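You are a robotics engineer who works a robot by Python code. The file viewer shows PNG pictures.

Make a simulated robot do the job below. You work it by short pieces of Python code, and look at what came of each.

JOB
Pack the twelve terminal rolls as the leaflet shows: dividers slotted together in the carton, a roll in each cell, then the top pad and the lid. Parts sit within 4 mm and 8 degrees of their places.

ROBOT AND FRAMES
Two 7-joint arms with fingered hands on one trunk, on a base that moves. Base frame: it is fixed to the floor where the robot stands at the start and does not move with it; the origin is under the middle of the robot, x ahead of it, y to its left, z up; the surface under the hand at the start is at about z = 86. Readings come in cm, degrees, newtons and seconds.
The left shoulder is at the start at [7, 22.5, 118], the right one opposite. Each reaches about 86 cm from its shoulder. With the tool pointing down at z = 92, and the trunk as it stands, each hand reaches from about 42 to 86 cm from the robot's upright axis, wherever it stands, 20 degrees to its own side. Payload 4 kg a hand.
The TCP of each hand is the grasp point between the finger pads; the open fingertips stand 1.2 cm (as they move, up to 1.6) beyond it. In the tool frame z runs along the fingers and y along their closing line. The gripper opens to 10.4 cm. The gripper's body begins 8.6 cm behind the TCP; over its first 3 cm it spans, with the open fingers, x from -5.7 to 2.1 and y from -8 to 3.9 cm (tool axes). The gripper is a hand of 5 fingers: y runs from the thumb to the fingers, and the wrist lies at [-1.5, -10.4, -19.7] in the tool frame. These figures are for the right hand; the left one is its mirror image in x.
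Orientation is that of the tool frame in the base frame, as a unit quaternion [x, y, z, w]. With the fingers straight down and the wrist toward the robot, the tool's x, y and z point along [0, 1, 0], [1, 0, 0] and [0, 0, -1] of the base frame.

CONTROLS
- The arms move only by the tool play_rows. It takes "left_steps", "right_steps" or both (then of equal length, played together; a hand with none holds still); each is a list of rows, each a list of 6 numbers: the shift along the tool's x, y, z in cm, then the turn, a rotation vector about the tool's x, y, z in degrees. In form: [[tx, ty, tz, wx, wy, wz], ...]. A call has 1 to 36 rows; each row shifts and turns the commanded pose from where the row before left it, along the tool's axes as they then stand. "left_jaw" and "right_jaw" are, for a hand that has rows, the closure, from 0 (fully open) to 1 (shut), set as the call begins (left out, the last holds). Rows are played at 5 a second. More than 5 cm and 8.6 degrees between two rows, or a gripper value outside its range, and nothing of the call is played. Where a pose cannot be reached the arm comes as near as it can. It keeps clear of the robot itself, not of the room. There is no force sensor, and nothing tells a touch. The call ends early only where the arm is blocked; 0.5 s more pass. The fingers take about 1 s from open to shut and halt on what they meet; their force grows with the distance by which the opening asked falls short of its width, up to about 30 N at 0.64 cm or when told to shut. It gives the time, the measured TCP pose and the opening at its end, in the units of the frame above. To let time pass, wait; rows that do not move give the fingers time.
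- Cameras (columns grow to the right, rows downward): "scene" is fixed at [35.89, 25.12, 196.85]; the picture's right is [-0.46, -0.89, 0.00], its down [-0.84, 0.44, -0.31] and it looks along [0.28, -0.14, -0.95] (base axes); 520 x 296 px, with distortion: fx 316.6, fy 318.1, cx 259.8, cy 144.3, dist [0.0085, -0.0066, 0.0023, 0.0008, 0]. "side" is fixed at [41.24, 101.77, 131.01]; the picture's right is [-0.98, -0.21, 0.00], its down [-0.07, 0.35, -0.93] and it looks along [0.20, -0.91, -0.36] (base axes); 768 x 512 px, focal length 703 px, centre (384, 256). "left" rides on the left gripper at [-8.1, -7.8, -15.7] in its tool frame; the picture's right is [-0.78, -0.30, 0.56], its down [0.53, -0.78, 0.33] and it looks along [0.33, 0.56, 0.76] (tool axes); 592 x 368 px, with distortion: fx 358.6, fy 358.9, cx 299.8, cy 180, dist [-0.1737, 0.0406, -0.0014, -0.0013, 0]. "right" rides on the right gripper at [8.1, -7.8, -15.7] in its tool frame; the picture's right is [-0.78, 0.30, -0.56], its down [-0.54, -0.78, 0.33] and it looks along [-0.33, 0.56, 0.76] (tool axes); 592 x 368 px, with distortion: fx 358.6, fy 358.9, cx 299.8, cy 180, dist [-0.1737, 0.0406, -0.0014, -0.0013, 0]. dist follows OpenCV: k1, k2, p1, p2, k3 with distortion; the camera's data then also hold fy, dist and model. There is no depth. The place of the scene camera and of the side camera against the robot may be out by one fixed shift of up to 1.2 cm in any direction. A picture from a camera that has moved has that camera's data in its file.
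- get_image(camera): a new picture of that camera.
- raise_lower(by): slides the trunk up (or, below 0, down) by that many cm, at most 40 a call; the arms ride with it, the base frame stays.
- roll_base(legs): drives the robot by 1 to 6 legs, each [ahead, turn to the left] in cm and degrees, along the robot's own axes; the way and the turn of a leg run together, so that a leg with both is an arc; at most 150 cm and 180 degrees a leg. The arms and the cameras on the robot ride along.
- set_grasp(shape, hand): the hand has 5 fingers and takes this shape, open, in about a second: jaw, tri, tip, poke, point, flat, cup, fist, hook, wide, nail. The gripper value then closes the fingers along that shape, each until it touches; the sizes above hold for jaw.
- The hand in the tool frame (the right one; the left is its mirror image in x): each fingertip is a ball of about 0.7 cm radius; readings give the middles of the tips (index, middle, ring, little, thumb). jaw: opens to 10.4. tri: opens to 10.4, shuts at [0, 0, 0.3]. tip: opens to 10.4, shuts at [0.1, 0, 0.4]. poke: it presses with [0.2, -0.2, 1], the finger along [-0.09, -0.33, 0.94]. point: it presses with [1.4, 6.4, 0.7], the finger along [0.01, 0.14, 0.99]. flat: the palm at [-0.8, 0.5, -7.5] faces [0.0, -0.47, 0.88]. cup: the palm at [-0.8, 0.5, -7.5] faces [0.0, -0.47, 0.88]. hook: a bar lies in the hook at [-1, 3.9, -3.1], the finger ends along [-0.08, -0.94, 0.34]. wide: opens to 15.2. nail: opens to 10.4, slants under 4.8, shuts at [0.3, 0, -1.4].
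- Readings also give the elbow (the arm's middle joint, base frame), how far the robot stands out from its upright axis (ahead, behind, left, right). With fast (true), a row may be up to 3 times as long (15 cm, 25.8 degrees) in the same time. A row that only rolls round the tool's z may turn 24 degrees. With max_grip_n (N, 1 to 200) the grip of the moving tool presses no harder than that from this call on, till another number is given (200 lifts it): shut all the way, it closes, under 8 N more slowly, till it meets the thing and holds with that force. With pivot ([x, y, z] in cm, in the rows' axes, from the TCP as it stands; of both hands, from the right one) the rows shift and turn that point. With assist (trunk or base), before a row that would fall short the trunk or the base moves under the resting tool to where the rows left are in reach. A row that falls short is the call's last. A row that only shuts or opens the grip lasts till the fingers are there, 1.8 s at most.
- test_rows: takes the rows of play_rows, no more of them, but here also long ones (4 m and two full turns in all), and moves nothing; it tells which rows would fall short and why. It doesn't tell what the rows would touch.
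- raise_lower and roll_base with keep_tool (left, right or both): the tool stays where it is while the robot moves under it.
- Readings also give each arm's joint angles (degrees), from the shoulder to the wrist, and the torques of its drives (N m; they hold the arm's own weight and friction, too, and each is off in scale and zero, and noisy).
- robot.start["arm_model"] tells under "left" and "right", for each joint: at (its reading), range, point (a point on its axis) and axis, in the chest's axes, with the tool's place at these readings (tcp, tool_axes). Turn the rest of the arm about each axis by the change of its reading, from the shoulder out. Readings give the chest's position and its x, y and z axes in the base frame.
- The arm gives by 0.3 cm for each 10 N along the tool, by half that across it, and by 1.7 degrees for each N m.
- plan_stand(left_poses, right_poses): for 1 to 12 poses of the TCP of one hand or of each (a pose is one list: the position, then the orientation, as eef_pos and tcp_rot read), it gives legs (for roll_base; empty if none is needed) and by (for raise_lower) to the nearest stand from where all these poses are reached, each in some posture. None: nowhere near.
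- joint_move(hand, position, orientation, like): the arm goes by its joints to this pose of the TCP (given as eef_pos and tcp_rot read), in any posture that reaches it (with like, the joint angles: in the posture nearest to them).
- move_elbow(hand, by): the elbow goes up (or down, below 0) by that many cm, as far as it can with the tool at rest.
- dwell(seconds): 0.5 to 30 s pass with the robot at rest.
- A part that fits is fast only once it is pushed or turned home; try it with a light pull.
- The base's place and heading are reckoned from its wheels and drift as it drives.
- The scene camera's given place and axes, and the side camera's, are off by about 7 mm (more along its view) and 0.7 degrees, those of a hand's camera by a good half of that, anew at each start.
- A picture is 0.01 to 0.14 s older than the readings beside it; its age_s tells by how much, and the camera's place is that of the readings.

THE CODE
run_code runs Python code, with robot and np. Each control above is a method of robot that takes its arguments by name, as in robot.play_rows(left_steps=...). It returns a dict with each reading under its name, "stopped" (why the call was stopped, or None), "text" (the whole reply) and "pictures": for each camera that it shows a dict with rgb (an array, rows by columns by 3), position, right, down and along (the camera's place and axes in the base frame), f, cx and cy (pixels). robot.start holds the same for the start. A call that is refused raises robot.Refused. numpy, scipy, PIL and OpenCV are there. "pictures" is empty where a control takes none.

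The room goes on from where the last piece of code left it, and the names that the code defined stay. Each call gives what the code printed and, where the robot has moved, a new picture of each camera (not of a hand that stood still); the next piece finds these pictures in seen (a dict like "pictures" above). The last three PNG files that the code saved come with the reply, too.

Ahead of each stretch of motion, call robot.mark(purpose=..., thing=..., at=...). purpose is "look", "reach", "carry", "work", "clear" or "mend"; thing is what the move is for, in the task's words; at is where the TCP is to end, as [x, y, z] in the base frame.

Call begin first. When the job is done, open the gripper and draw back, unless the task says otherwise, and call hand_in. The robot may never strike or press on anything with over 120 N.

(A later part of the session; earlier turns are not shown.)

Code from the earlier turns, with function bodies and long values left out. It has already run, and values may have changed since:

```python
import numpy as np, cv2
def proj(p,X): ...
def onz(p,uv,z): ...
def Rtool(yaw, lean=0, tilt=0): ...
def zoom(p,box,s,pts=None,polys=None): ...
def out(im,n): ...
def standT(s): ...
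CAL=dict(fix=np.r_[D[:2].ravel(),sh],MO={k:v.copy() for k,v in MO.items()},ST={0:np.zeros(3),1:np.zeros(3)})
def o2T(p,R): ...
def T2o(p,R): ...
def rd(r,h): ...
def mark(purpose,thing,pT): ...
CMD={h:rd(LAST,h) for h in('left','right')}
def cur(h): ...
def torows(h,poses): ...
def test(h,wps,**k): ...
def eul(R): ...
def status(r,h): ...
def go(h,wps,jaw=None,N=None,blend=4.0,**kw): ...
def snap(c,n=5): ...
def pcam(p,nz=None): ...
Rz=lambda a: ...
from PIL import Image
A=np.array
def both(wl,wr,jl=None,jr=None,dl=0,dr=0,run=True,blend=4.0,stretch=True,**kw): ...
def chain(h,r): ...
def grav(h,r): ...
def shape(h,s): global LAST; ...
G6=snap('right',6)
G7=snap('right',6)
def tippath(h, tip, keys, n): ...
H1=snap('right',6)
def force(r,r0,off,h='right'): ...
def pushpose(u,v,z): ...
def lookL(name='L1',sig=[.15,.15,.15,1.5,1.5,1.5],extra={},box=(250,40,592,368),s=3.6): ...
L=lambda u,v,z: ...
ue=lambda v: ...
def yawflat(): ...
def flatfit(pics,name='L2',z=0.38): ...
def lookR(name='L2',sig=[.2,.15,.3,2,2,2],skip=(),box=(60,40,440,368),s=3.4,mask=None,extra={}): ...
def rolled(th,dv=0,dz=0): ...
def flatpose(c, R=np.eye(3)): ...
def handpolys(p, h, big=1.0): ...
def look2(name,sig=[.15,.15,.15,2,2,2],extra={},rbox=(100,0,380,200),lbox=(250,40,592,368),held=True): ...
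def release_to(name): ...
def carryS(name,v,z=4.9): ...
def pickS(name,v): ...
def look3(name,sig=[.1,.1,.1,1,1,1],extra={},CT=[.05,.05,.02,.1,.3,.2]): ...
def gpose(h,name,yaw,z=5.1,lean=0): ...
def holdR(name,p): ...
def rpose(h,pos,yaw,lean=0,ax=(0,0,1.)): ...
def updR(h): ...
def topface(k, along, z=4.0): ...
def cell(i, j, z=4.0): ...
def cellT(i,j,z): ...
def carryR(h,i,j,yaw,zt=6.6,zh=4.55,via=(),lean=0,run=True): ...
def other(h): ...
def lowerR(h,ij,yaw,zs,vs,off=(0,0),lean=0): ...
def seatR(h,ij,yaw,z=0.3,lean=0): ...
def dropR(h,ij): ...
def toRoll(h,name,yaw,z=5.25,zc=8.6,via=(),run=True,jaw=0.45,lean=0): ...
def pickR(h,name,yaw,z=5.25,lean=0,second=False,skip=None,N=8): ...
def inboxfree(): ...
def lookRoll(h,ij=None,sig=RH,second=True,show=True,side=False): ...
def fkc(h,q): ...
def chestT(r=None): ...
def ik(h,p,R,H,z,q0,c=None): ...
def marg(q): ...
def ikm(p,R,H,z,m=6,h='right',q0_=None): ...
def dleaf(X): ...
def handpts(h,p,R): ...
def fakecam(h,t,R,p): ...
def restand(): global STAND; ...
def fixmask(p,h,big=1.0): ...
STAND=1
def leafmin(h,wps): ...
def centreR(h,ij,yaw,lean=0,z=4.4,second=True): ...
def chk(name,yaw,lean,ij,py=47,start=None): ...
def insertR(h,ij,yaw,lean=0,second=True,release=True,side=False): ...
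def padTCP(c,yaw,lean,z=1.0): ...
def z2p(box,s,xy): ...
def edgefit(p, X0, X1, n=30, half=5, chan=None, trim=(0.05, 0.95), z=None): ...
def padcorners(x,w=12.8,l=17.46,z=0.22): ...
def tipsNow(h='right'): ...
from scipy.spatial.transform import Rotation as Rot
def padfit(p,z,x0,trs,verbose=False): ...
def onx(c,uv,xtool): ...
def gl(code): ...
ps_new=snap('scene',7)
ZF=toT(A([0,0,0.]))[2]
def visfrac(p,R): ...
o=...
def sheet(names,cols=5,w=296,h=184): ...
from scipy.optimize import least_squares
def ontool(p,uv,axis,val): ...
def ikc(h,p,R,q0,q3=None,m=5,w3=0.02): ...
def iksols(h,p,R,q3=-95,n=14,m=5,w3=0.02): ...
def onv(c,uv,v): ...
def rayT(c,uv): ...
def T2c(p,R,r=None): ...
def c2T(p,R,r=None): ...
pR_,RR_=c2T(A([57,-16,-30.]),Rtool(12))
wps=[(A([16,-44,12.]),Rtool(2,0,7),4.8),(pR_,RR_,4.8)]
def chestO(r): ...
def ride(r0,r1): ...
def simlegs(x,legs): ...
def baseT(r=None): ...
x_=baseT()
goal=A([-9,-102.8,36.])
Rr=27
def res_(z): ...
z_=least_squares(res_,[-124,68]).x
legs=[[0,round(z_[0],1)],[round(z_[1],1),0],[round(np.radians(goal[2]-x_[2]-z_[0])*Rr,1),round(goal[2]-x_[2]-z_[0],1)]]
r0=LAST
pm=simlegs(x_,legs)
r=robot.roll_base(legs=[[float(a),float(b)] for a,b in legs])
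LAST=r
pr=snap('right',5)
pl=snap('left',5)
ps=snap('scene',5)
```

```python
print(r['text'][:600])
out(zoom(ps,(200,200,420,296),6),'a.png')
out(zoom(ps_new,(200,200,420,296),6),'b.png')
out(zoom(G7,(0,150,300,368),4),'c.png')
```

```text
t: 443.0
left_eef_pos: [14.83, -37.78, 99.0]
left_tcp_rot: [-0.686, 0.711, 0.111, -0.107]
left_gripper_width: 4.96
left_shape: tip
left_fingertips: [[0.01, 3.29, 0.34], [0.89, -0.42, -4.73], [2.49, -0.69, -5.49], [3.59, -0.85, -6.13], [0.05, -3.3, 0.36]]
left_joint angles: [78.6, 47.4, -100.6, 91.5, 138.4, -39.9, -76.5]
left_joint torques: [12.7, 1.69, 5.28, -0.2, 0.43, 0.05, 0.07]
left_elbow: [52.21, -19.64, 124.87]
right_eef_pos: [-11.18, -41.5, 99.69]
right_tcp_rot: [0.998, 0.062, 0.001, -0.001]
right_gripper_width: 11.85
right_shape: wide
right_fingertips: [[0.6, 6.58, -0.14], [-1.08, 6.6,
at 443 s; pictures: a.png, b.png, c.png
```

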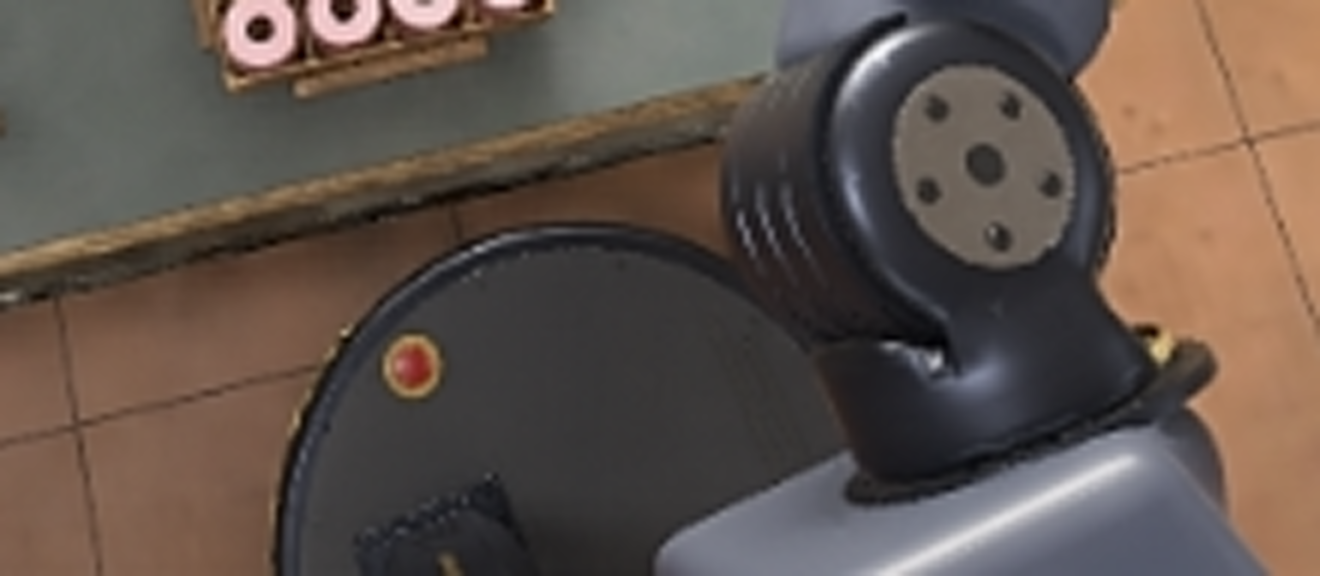

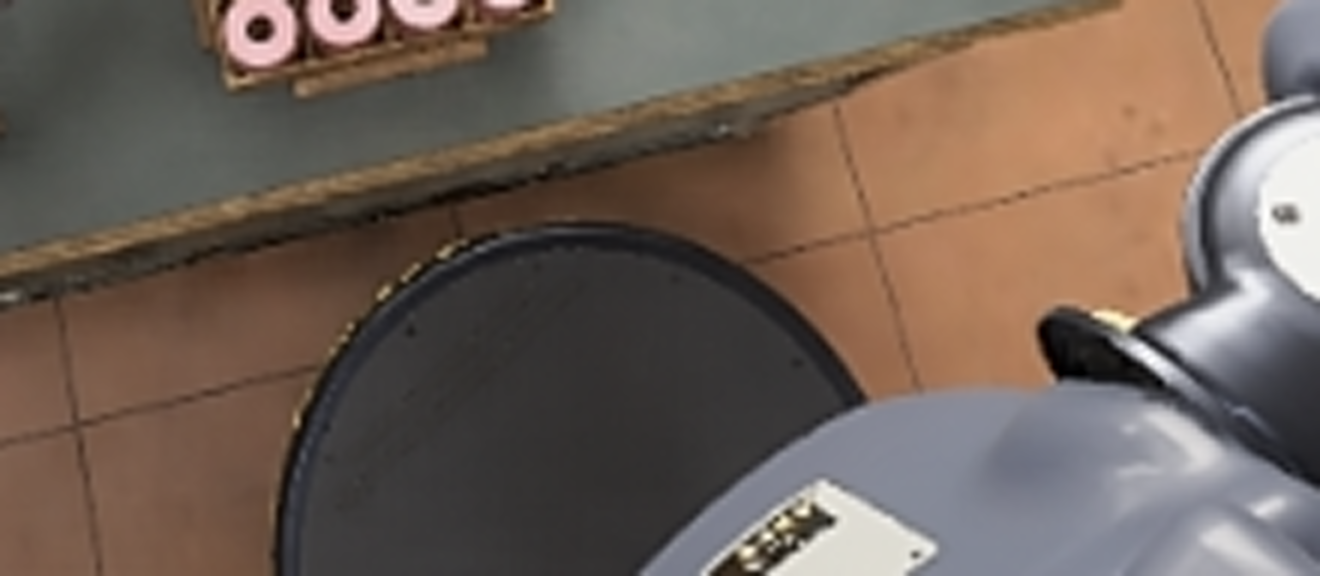

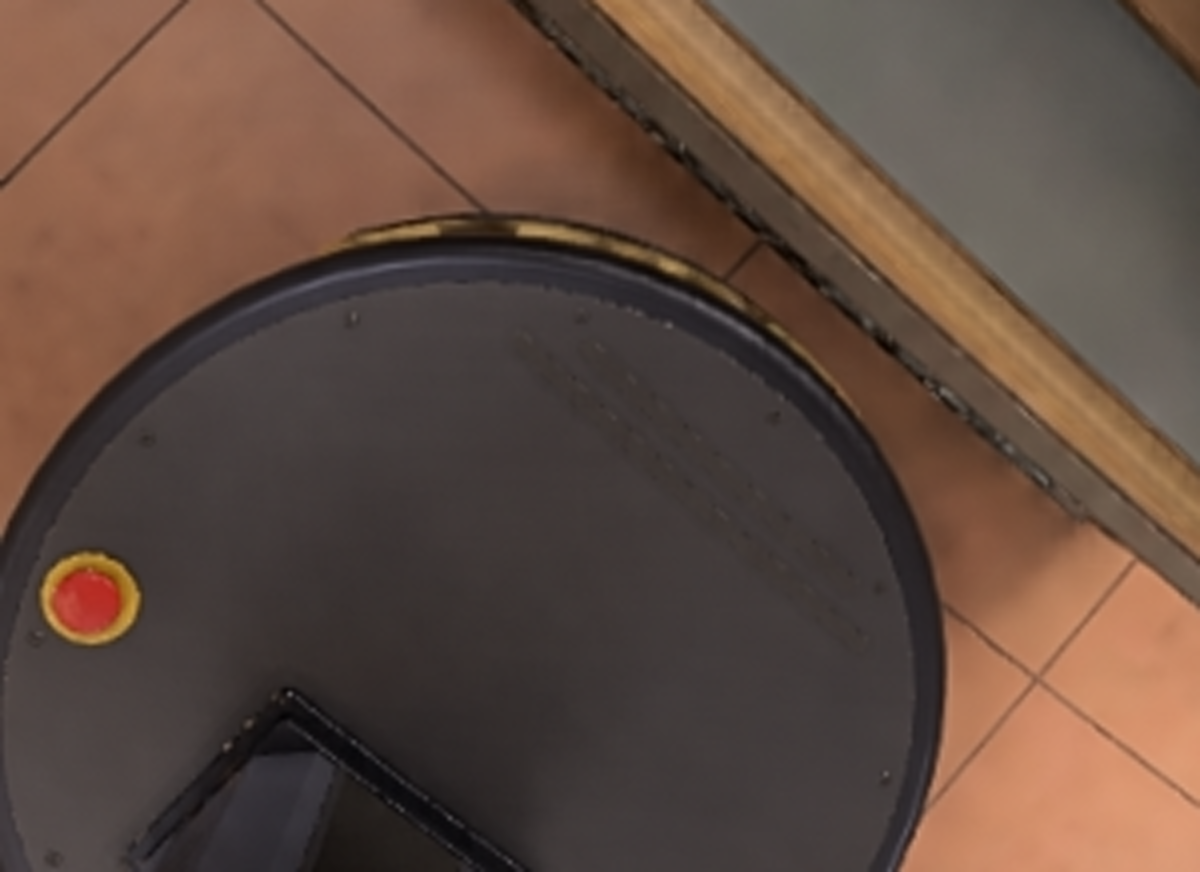

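```python
def floormap(pics,u0,u1,v0,v1,s=4):
    U,V=np.meshgrid(np.arange(u1,u0,-1/s),np.arange(v1,v0,-1/s),indexing='ij')
    X=np.c_[U.ravel(),V.ravel(),np.full(U.size,ZF)]
    outs=[]
    for p in pics:
        c=pcam(p); uv=A(proj(c,X)); d=X-A(c['position']); ok=(d@A(c['along']))/np.linalg.norm(d,axis=1)>0.6
        im=np.clip(np.asarray(p['rgb']),0,255).astype(np.uint8)
        m=cv2.remap(im,uv[:,0].reshape(U.shape).astype(np.float32),uv[:,1].reshape(U.shape).astype(np.float32),cv2.INTER_LINEAR)
        m[~ok.reshape(U.shape)]=0
        for u in range(int(np.ceil(u0/50))*50,int(u1),50): cv2.line(m,(0,int((u1-u)*s)),(m.shape[1],int((u1-u)*s)),(0,255,255),1); cv2.putText(m,str(u),(2,int((u1-u)*s)-3),0,0.5,(0,255,255))
        for v in range(int(np.ceil(v0/50))*50,int(v1),50): cv2.line(m,(int((v1-v)*s),0),(int((v1-v)*s),m.shape[0]),(0,255,255),1); cv2.putText(m,str(v),(int((v1-v)*s)+3,14),0,0.5,(0,255,255))
        outs.append(m)
    return outs
ms_=floormap([H1,G6,pl,pr,ps,snap('side',3)],-170,30,-160,90,s=2)
Image.fromarray(np.vstack([np.hstack(ms_[:3]),np.hstack(ms_[3:])])).save('a.png')
print(r['stopped'])
```

```text
stopped in leg 1: the robot was blocked (the scanner: something stands in the base's way); the commanded pose is now the measured one
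at 443 s; pictures: a.png
```

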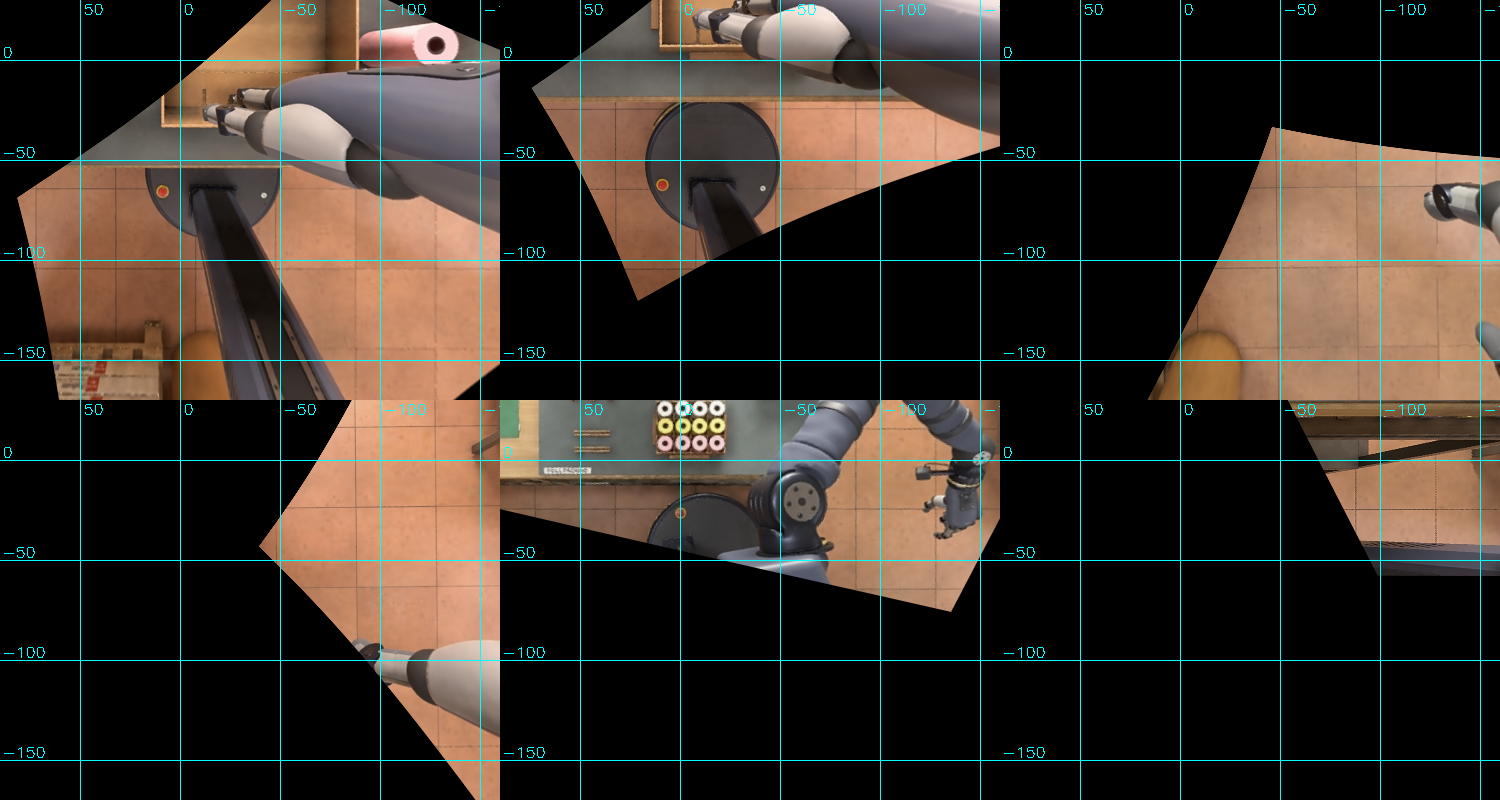

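```python
def drive(legs,**kw):
    global LAST
    r0=LAST
    r=robot.roll_base(legs=[[float(a),float(b)] for a,b in legs],**kw)
    if r['stopped']:
        for h in('left','right'): CMD[h]=tuple(rd(r,h))
    else: ride(r0,r)
    LAST=r
    print('stopped:',r['stopped'],'t',r['t'],'base',baseT(),r['stands out'])
    return r
for h in('left','right'): CMD[h]=tuple(rd(LAST,h))
r=drive([[0,-19]])
```

```text
stopped: stopped in leg 1: the robot was blocked (the scanner: something stands in the base's way); the commanded pose is now the measured one t 446.8 base [-43.2  -10.85 -84.79] [65.3, 27.0, 52.7, 52.3]
at 447 s; pictures: scene, right, left, side
```

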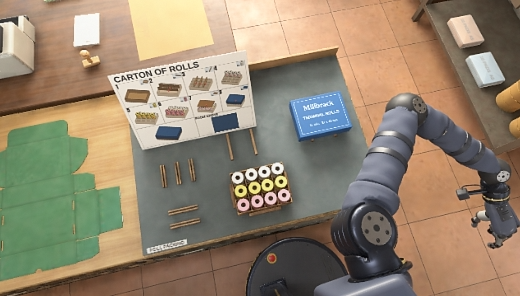

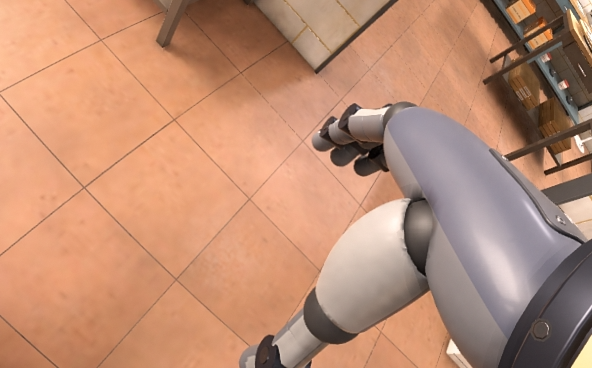

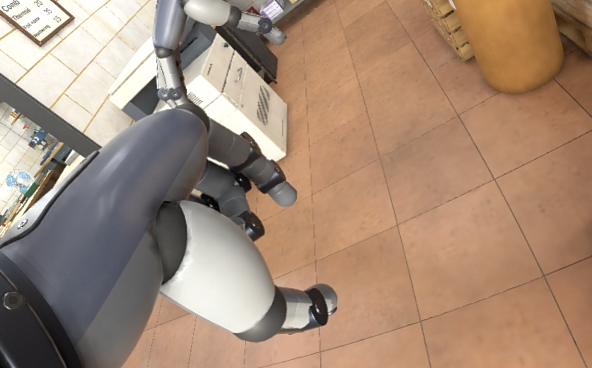

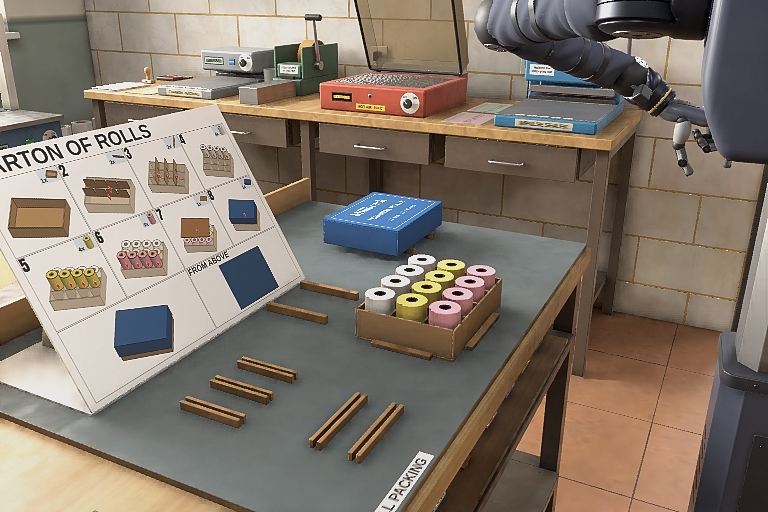

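```python
r=drive([[-16,34]])
x_=baseT(); Rr=27
z_=least_squares(res_,[-45,80]).x
legs=[[0,round(z_[0],1)],[round(z_[1],1),0],[round(np.radians(goal[2]-x_[2]-z_[0])*Rr,1),round(goal[2]-x_[2]-z_[0],1)]]
print(legs,simlegs(x_,legs),simlegs(x_,legs[:2]))
if not r['stopped']:
    r=drive(legs)
    pr=snap('right',5); pl=snap('left',5); ps=snap('scene',5)
    out(zoom(pr,(0,0,592,368),2),'a.png'); out(zoom(pl,(0,0,592,368),2),'b.png')
```

```text
stopped: None t 449.4 base [-49.15   3.35 -52.09] [65.4, 27.0, 52.8, 52.2]
[[0, np.float64(-39.8)], [np.float64(83.5), 0], [np.float64(60.3), np.float64(127.9)]] [  -9.03 -102.84   36.01] [-51.91 -80.1  -91.89]
stopped: None t 461.5 base [  -8.03 -103.22   34.41] [65.4, 27.0, 52.8, 52.2]
at 461 s; pictures: scene, right, left, side, a.png, b.png
```

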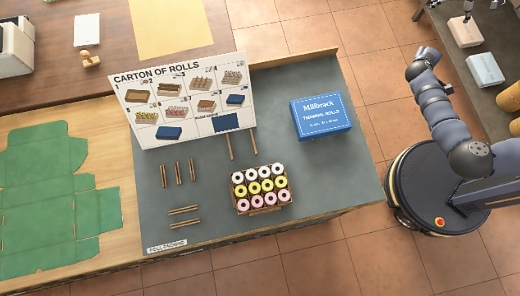

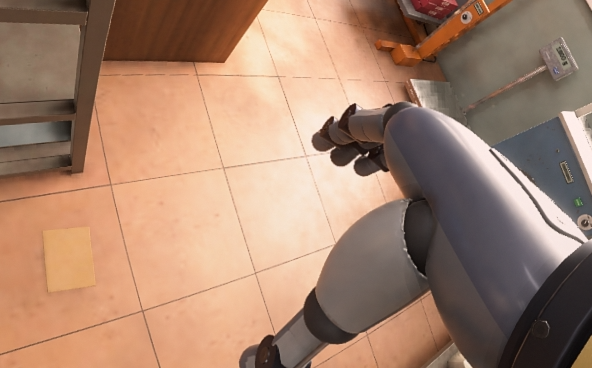

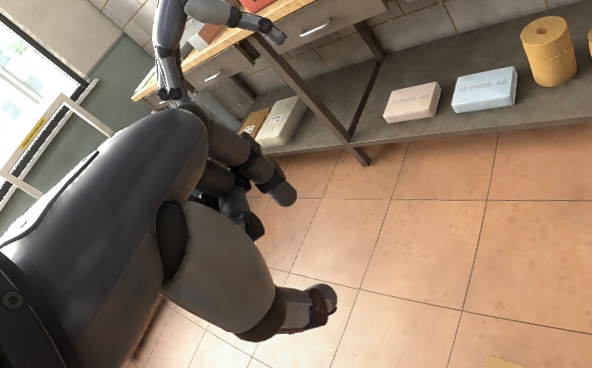

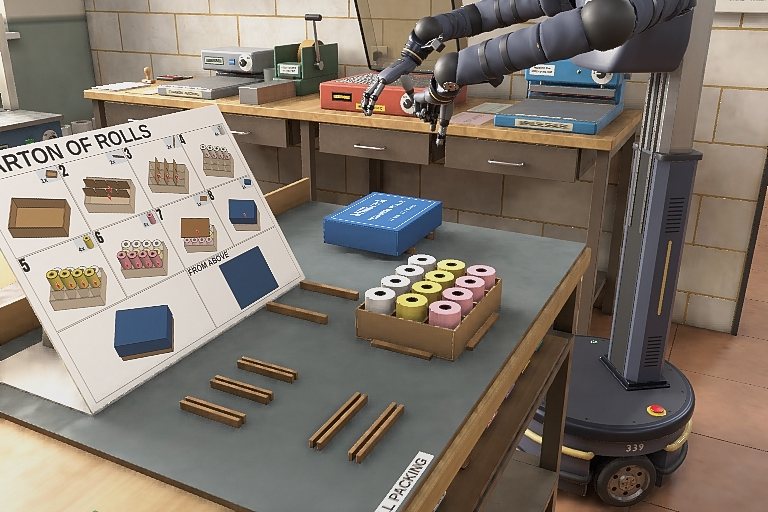

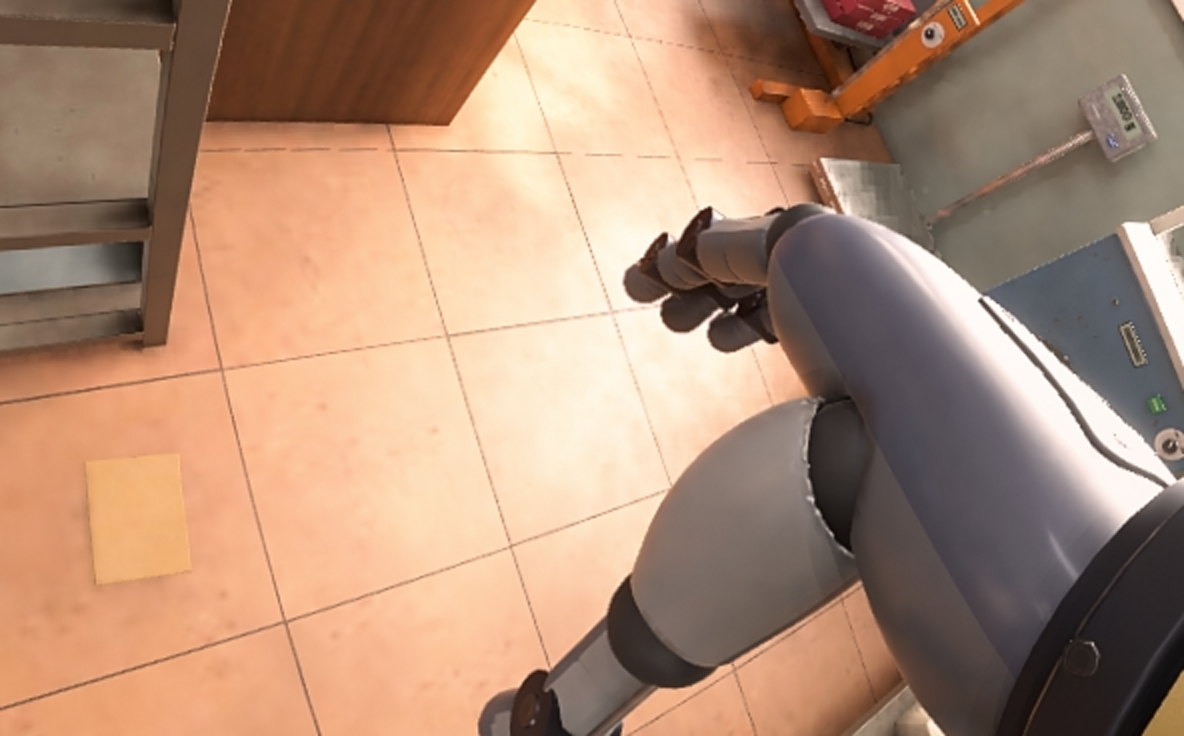

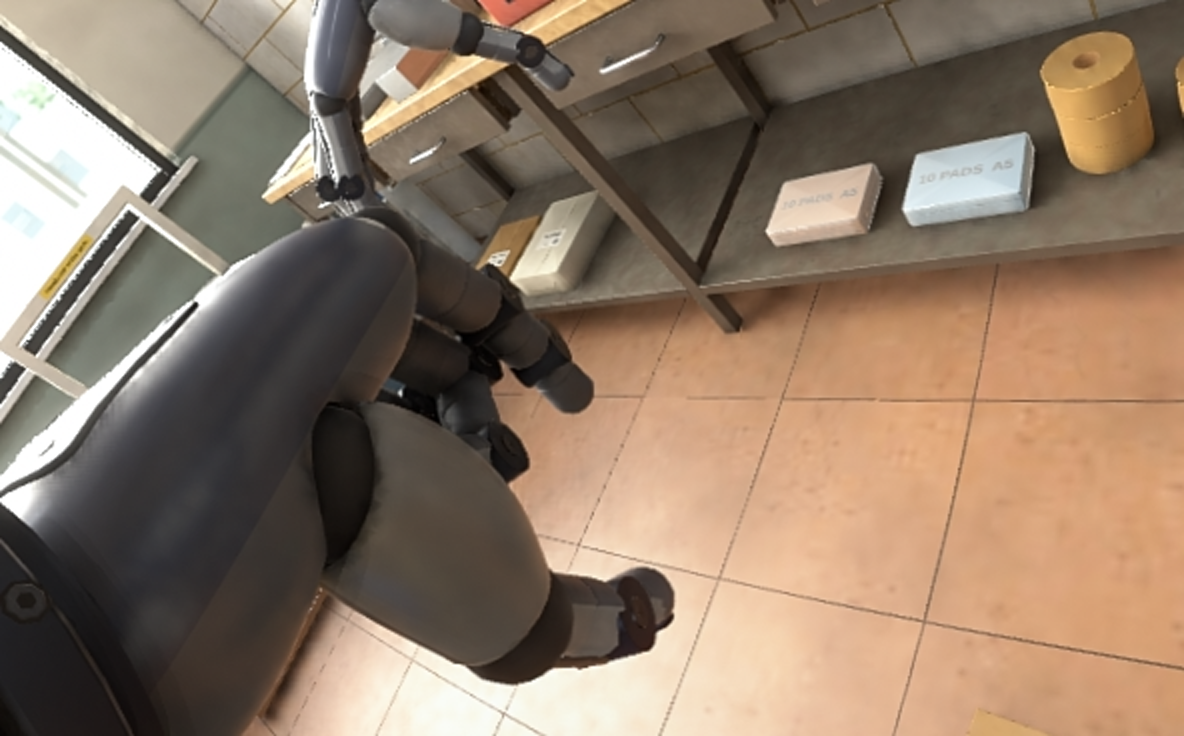

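```python
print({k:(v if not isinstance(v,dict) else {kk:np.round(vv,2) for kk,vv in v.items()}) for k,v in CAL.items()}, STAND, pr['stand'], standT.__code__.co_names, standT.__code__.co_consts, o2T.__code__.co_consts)
c=pcam(pr)
for xy in [(220,370),(447,335),(286,621),(510,546),(86,461),(178,453),(191,571),(97,584),(144,347),(165,345)]:
    print(xy,np.round(onz(c,z2p((0,0),2,xy),ZF),2))
c=pcam(pl)
for xy in [(926,622),(718,578),(975,400),(735,332)]:
    print(xy,np.round(onz(c,z2p((0,0),2,xy),ZF),2))
```

```text
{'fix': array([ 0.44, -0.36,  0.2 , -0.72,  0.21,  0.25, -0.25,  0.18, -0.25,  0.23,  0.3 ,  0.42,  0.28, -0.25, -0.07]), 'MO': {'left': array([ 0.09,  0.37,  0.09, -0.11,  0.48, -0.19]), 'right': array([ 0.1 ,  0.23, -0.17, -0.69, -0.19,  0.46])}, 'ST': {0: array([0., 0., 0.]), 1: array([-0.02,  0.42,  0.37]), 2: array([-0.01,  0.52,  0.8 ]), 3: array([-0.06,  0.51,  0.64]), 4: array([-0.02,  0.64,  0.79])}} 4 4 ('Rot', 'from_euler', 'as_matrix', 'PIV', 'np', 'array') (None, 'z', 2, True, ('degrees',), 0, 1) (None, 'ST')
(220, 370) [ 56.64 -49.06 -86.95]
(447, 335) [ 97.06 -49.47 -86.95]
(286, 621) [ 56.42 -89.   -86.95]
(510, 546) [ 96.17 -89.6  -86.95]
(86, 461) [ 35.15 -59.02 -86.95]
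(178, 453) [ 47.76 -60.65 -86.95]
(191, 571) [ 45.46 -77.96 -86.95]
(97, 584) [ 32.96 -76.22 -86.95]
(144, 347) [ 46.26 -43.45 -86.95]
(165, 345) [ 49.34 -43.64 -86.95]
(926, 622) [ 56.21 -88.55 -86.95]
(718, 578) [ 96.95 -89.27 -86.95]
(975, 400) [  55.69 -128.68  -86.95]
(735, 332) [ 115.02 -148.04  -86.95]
at 461 s; pictures: none, as the robot has not moved
```

```python
def newstand():
    global STAND
    n=max(CAL['ST'])+1; CAL['ST'][n]=CAL['ST'][STAND].copy(); STAND=n; return n
def fitstand(obs):
    def f(x):
        CAL['ST'][STAND]=A(x); e=[]
        for p,uv,X in obs:
            p['stand']=STAND
            e+=list((onz(pcam(p),uv,X[2])-A(X))[:2])
        return A(e)
    s=least_squares(f,CAL['ST'][STAND]); print('stand',STAND,np.round(s.x,2),np.round(f(s.x),2))
newstand()
fitstand([(pr,z2p((0,0),2,xy),(u,v,ZF)) for xy,(u,v) in [((220,370),(55.85,-47.6)),((447,335),(95.85,-47.6)),((286,621),(55.85,-87.65)),((510,546),(95.85,-87.65))]]+[(pl,z2p((0,0),2,xy),(u,v,ZF)) for xy,(u,v) in [((926,622),(55.85,-87.65)),((975,400),(55.85,-127.65))]])
c=pcam(pr)
Cs=A([onz(c,z2p((0,0),2,xy),ZF+0.22) for xy in [(178,453),(191,571),(97,584),(86,461)]]); print(Cs,Cs.mean(0),baseT())
HM=A([[0.15,3,-1.4,0.7],[0.3,4.2,-2.5,0.9],[0.5,4.8,-4.8,1.0],[0.6,3.0,-8.6,1.4],[-1,3.5,-4.5,1],[-2.8,3,-5,1],[-4.5,2.5,-6,1],[-4,1.5,-9.5,1.5],[0.15,-3.1,-1.45,0.7],[0,-5.6,-3,1.15],[0,-5,-6.3,1.5],[0,-4.5,-10,2.3],[-1.5,-1,-11,3.5],[-1.5,-5,-15,4],[-1.5,-10.4,-19.7,4.5],[8.5,-8.5,-16.6,2.4],[4,-9,-18,1]])
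def hm(h,p,R):
    X=HM[:,:3]*A([1 if h=='right' else -1,1,1]); return A(p)+X@R.T
def hgap(pl_,Rl_,pr_,Rr_):
    D=np.linalg.norm(hm('left',pl_,Rl_)[:,None]-hm('right',pr_,Rr_)[None],axis=2)-HM[:,3][:,None]-HM[:,3][None]
    i,j=np.unravel_index(D.argmin(),D.shape); return round(D.min(),1),int(i),int(j)
pLc,RLc=T2c(*cur('left')); print(pLc)
pLk,RLk=c2T(A([59,12.,-31]),RLc)
cl=fakecam('left',pLk,RLk,pl)
for uv,dist in (((400,80),21),((420,90),21),((440,90),20),((440,110),19)):
    d=rayT(cl,uv); X=A(cl['position'])+dist*d
    yaw=np.degrees(np.arctan2(d[1],d[0]))+90; lean=np.degrees(np.arcsin(-d[2]))
    Rr_=Rtool(yaw,lean); tcp=X+1.0*Rr_[:,2]
    pc,Rc=T2c(tcp,Rr_)
    q,e,P=ikc('right',pc,Rc,A([70,20,-95,100,-135,50,-115.]),q3=-95)
    print(uv,np.round(pc,1),round(yaw-baseT()[2]),round(lean),np.round(q),round(e,2),hgap(pLk,RLk,tcp,Rr_))
```

```text
stand 5 [-1.68  1.41  1.69] [-0.25 -0.24  0.18 -0.02  0.16 -0.13 -0.08 -0.11 -0.05  0.31  0.05  0.18]
[[ 46.89 -59.61 -86.73]
 [ 44.86 -76.92 -86.73]
 [ 32.35 -75.39 -86.73]
 [ 34.28 -58.18 -86.73]] [ 39.59 -67.52 -86.73] [  -8.21 -103.01   35.3 ]
[ 51.18   9.75 -30.77]
(400, 80) [ 50.4   6.9 -30.8] 0 32 [  70.   26.  -95.  110. -155.   57.  -67.] 0.0 (np.float64(3.6), 1, 1)
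(420, 90) [ 49.8   7.5 -31.7] -2 35 [  68.   26.  -96.  110. -159.   57.  -62.] 0.11 (np.float64(3.9), 1, 2)
(440, 90) [ 49.    8.7 -31.5] -6 37 [  77.   22. -105.  110. -159.   58.  -48.] 0.55 (np.float64(4.2), 1, 2)
(440, 110) [ 49.5  10.1 -31.5] -4 39 [  71.   22.  -99.  108. -159.   55.  -55.] 0.75 (np.float64(3.1), 1, 2)
at 461 s; pictures: none, as the robot has not moved
```

```python
pLk,RLk=c2T(A([60,9.,-31]),RLc)
cl=fakecam('left',pLk,RLk,pl)
d=rayT(cl,(405,80)); X=A(cl['position'])+22.5*d
yaw=np.degrees(np.arctan2(d[1],d[0]))+90; lean=np.degrees(np.arcsin(-d[2]))
RRk=Rtool(yaw,lean); pRk=X+1.0*RRk[:,2]
print(T2c(pRk,RRk)[0],hgap(pLk,RLk,pRk,RRk))
pa,Ra=cur('left'); pb,Rb_=cur('right')
from scipy.spatial.transform import Slerp
def lerp(p0_,R0_,p1_,R1_,t): return p0_+(p1_-p0_)*t, Slerp([0,1],Rot.from_matrix([R0_,R1_]))(t).as_matrix()
print([hgap(*lerp(pa,Ra,pLk,RLk,t),*lerp(pb,Rb_,pRk,RRk,t))[0] for t in np.linspace(0,1,8)])
o=both([(pLk,RLk,2.0)],[(pRk,RRk,3.5)],run=False)
print(type(o), o if not isinstance(o,tuple) else [np.shape(x) for x in o])
```

```text
[ 51.11   2.71 -31.73] (np.float64(4.8), 1, 2)
[np.float64(16.6), np.float64(15.9), np.float64(15.5), np.float64(12.7), np.float64(9.9), np.float64(7.5), np.float64(5.5), np.float64(4.8)]
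Traceback (most recent call last):
  File "code251", line 11, in <module>
    o=both([(pLk,RLk,2.0)],[(pRk,RRk,3.5)],run=False)
  File "code73", line 9, in both
    if not run: print(n,'rows ok',nl,nr,mind(pl_,pr_)); return pl_,pr_
                                        ~~~~^^^^^^^^^
  File "code70", line 6, in mind
    def mind(a,b): return [float(np.linalg.norm(pts('left',p,R)[:,None]-pts('right',q,Q)[None],axis=2).min().round(1)) for (p,R),(q,Q) in zip(a,b)]
                                                ~~~^^^^^^^^^^^^
TypeError: 'list' object is not callable
at 461 s; pictures: scene, side
```

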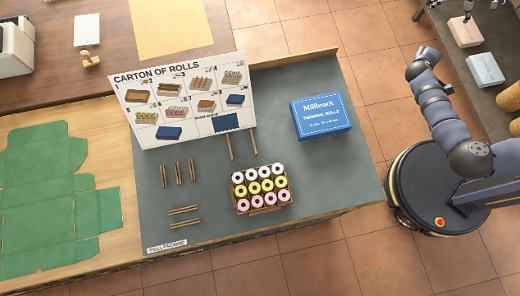

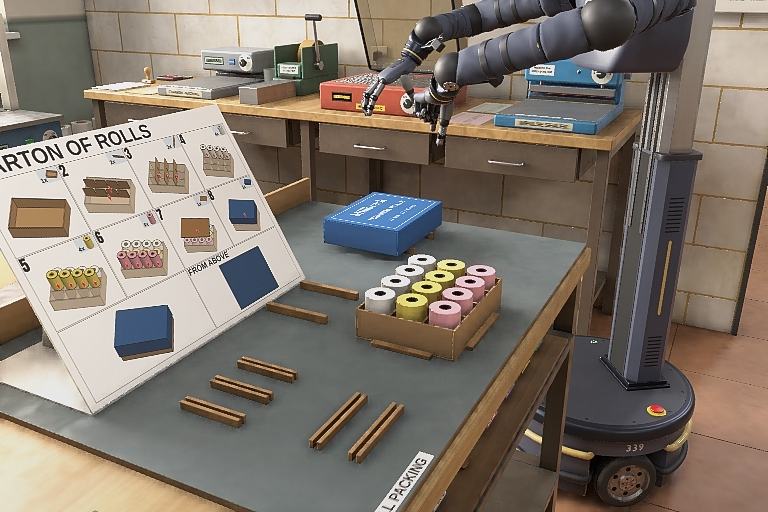

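```python
def mind(a,b): return [float(hgap(p,R,q,Q)[0]) for (p,R),(q,Q) in zip(a,b)]
def rows_from(p,R,poses):
    rows=[]
    for p1_,R1_ in poses:
        rows.append([float(v) for v in np.r_[R.T@(A(p1_)-p),np.degrees(Rot.from_matrix(R.T@R1_).as_rotvec())]]); p,R=A(p1_),R1_
    return rows
def ease(n,k=0.5):
    t=np.arange(1,n+1)/n; return (1-k)*t+k*(3*t**2-2*t**3)
def line(h,p,R,n,k=0.5,start=None):
    p0_,R0_=start or cur(h); return [lerp(p0_,R0_,A(p,float),R,t) for t in ease(n,k)]
def go2(PL,PR,jl=None,jr=None,run=True,quiet=False,**kw):
    global LAST
    a={'left_steps':rows_from(*cur('left'),PL),'right_steps':rows_from(*cur('right'),PR)}
    t=robot.test_rows(**a); ok='every row is in reach' in t['text'] and 'short' not in t['text']
    if not ok or not run:
        print(len(PL),'rows; gap',min(mind(PL,PR)),t['text'][:700]); return ok
    if jl is not None: a['left_jaw']=jl
    if jr is not None: a['right_jaw']=jr
    r=robot.play_rows(**a,**kw); LAST=r
    for h,P in(('left',PL),('right',PR)):
        CMD[h]=tuple(rd(r,h)) if r['stopped'] else tuple(T2o(*P[-1]))
        if not quiet: status(r,h)
    return r
PLk=line('left',pLk,RLk,8); PRk=line('right',pRk,RRk,8)
print(np.round(A(rows_from(*cur('right'),PRk))-A(torows('right',PRk)),3).max(), np.round(A(rows_from(*cur('right'),PRk)),1))
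go2(PLk,PRk,run=False)
```

```text
0.0 [[ 1.6 -0.2  0.1 -0.3  2.7  1.1]
 [ 2.3 -0.3  0.3 -0.5  3.9  1.5]
 [ 2.7 -0.4  0.6 -0.6  4.6  1.8]
 [ 2.9 -0.5  0.8 -0.6  5.   2. ]
 [ 2.8 -0.6  1.1 -0.6  5.   2. ]
 [ 2.4 -0.7  1.2 -0.6  4.6  1.8]
 [ 1.9 -0.6  1.2 -0.5  3.9  1.5]
 [ 1.3 -0.5  0.9 -0.3  2.7  1.1]]
8 rows; gap 4.8 every row is in reach
left fingertips at the last pose, as now bent (base frame): [[73.8, -58.5, 99.5], [72.8, -53.5, 103.2], [74.1, -52.4, 103.9], [75.0, -51.7, 104.5], [71.5, -52.7, 97.6]]
right fingertips at the last pose, as now bent (base frame): [[72.6, -61.9, 98.4], [73.0, -63.2, 97.4], [73.6, -64.7, 96.9], [74.1, -67.2, 97.6], [60.1, -66.6, 98.2]]
at 461 s; pictures: scene, side
```

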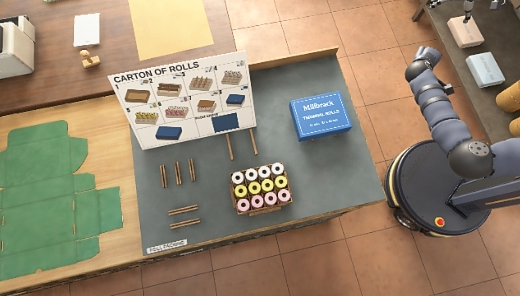

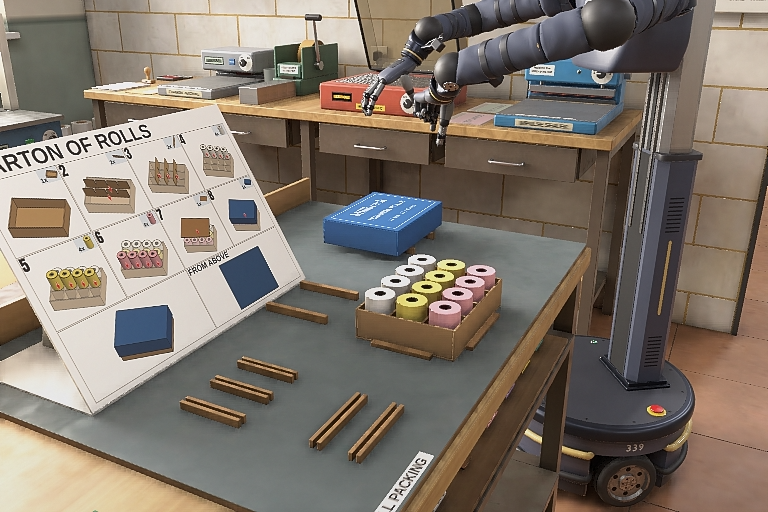

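```python
mark('mend','top pad',pRk)
shape('right','nail'); shape('left','nail')
r=go2(PLk,PRk,jl=0.6,jr=0.6)
print(r['right_fingertips'],r['left_fingertips'])
pl=snap('left',9); KEEP_NAIL=pl
pt_,Rt_=o2T(*rd(LAST,'right'))
uv=A(proj(pcam(pl),pt_+A(r['right_fingertips'])@Rt_.T)); print(uv)
cx,cy=((uv[0]+uv[4])/2).astype(int)
BN=(cx-80,max(cy-80,0),cx+80,max(cy-80,0)+130)
out(zoom(pl,BN,8),'a.png')
```

```text
right t 462.4 at [ 47.38 -82.77  12.85] rot [ 0.04  0.16 47.18] err [ 0.13 -0.04 -0.  ] [-0.04 -0.01 -0.12] w 10.4 elbow [  40. -125.   34.] q [67.3, 46.6, -79.5, 106.4, -135.5, 64.3, -126.1]  
[[-0.05, 5.82, 0.14], [-0.93, -0.27, -4.16], [-2.48, -0.66, -5.04], [-3.67, -0.83, -5.64], [-0.01, -5.91, 0.2]]
left t 463.3 at [ 27.79 -65.2   12.17] rot [  0.09 -17.71 -52.07] err [ 0.11 -0.06  0.09] [ 0.14 -0.01 -0.02] w 9.79 elbow [-10. -49.  38.] q [78.4, 47.4, -100.2, 91.5, 138.0, -40.0, -76.2]  
[[-0.06, 5.79, 0.21], [0.89, -0.42, -4.73], [2.49, -0.69, -5.49], [3.59, -0.85, -6.13], [0.01, -5.93, 0.23]]
left t 465.5 at [ 35.06 -60.76  11.99] rot [ -0.05 -17.8  -52.05] err [-0.24 -0.12  0.13] [-0.02  0.04 -0.04] w 4.15 elbow [ -3. -52.  36.] q [75.6, 34.4, -93.1, 66.0, 140.5, -52.7, -82.0]  
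right t 465.5 at [ 31.74 -70.94  11.02] rot [32.92 -0.17 34.36] err [ 0.05 -0.02 -0.11] [ 0.18 -0.08  0.14] w 4.17 elbow [  36. -119.   25.] q [50.0, 31.9, -73.2, 111.4, -155.5, 59.1, -87.4]  
[[0.13, 2.72, -1.35], [-0.88, -0.41, -4.84], [-2.49, -0.72, -5.51], [-3.63, -0.87, -6.24], [0.25, -2.86, -1.47]] [[-0.12, 2.74, -1.38], [0.89, -0.42, -4.73], [2.49, -0.69, -5.49], [3.61, -0.81, -6.16], [-0.13, -2.87, -1.51]]
[[362.01 102.81]
 [375.13  27.02]
 [375.33  19.35]
 [372.56  12.02]
 [440.99  48.75]]
at 465 s; pictures: scene, right, left, side, a.png
```

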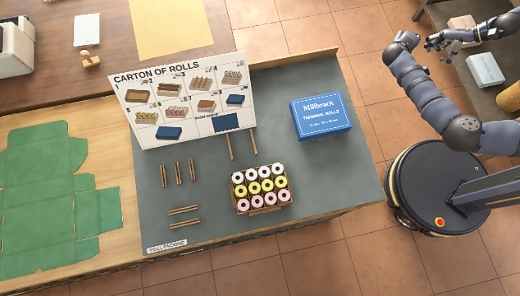

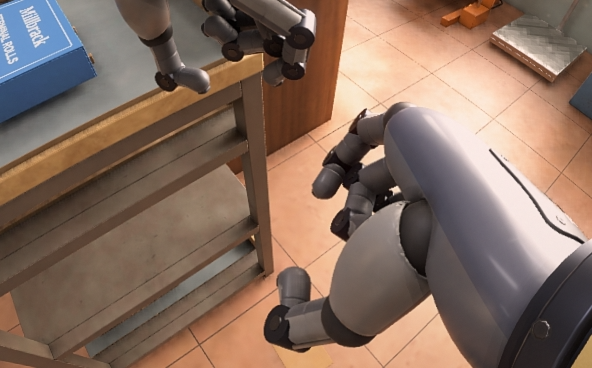

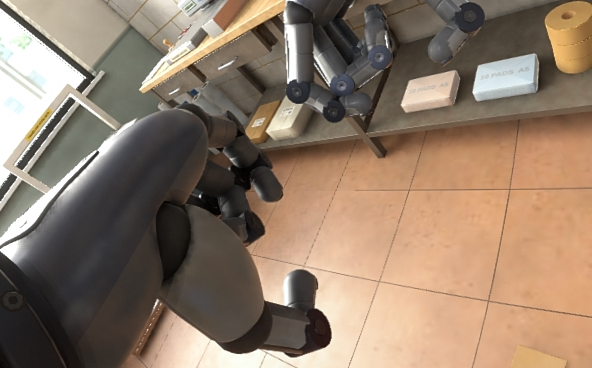

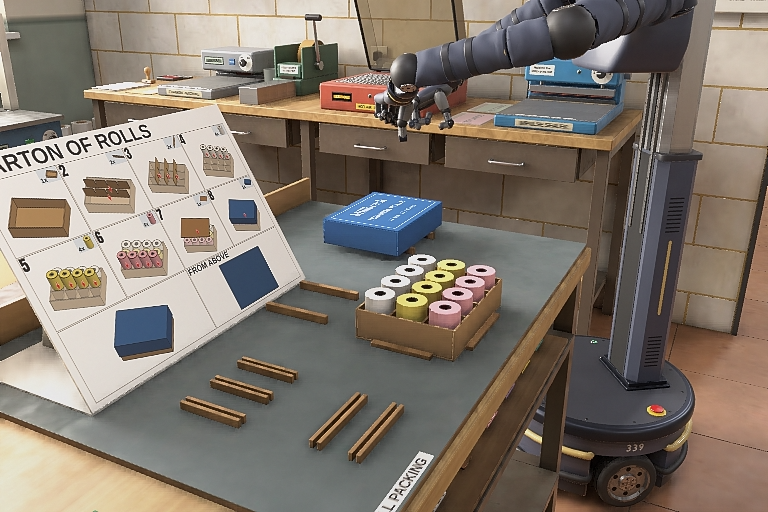

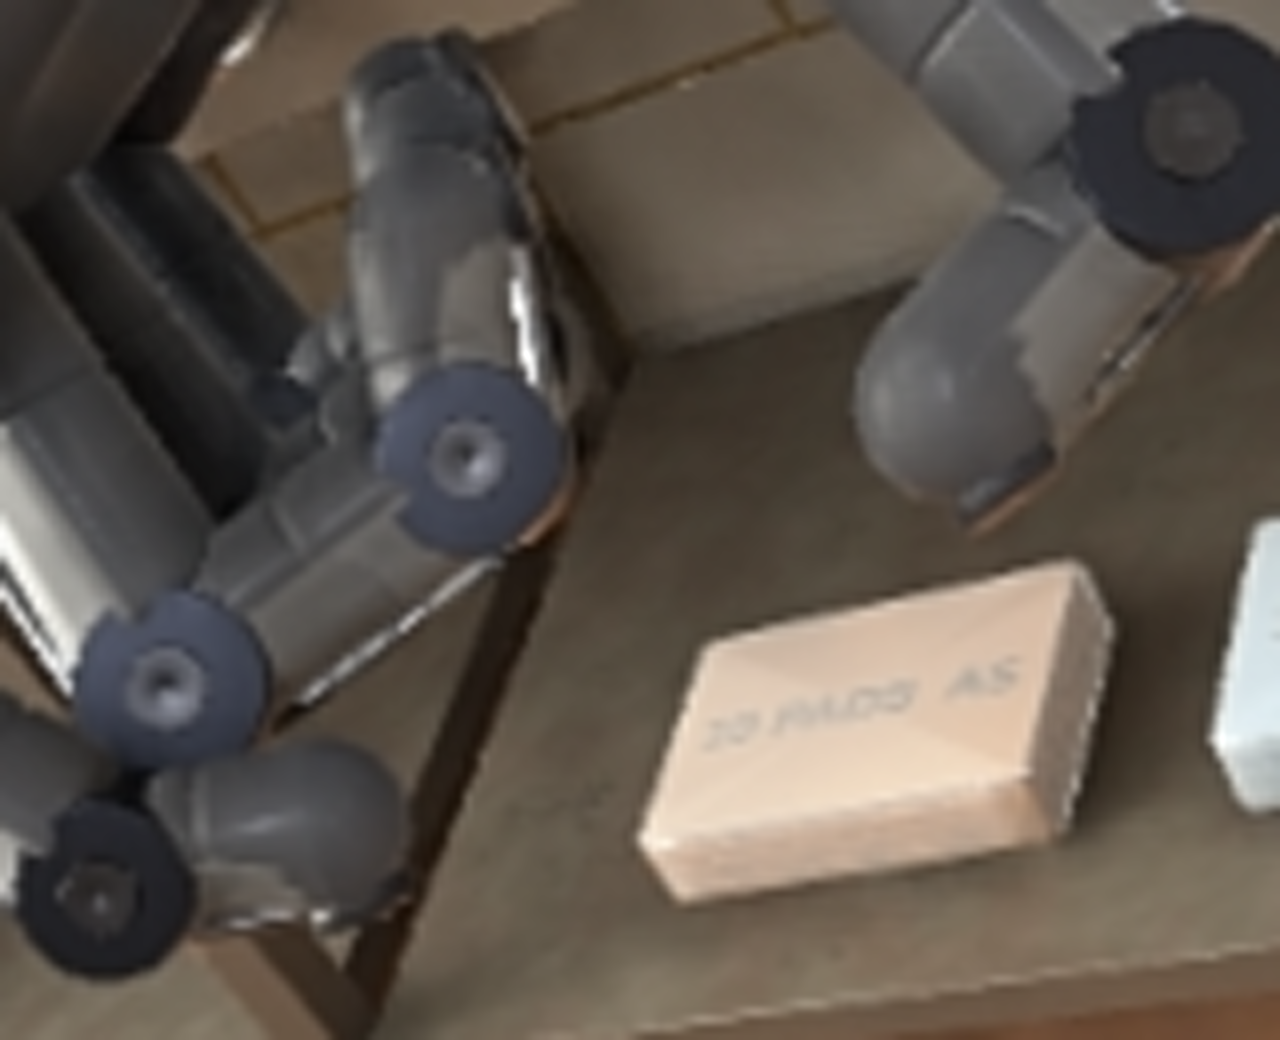

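```python
def rect_tool(p,pt_,Rt_,xpl,y0,y1,z0,z1,s=200,gam=0.6):
    Y,Z=np.meshgrid(np.arange(y1,y0,-1/s),np.arange(z0,z1,1/s))
    X=pt_+np.c_[np.full(Y.size,xpl),Y.ravel(),Z.ravel()]@Rt_.T
    uv=A(proj(pcam(p),X)); im=np.asarray(p['rgb'],np.float32)
    m=cv2.remap(im,uv[:,0].reshape(Y.shape).astype(np.float32),uv[:,1].reshape(Y.shape).astype(np.float32),cv2.INTER_CUBIC)
    m=np.clip((np.clip(m,0,255)/255)**gam*330-40,0,255).astype(np.uint8)
    return m,(lambda y,z:(int((y1-y)*s),int((z-z0)*s)))
o_=[]
for k,(y0,y1) in ((0,(1.2,4.7)),(4,(-5.0,-1.5))):
    t=A(r['right_fingertips'][k])
    m,f_=rect_tool(pl,pt_,Rt_,t[0],y0,y1,-3.2,0.0)
    m=np.ascontiguousarray(m)
    cv2.circle(m,f_(t[1],t[2]),140,(255,0,0),1); cv2.circle(m,f_(t[1],t[2]),3,(255,0,0),-1)
    for z in (-1.0,-0.5): cv2.line(m,f_(y0,z),f_(y1,z),(0,255,255),1)
    for y in np.arange(np.ceil(y0),y1,1.0): cv2.line(m,f_(y,-3.2),f_(y,0),(0,255,255),1)
    o_.append(m)
Image.fromarray(np.hstack(o_)).save('a.png')
pr=snap('right',9)
out(zoom(pr,(130,0,330,110),7),'b.png')
print((A(pcam(pl)['position'])-pt_)@Rt_)
```

```text
[22.56 -0.06 -1.02]
at 465 s; pictures: a.png, b.png
```

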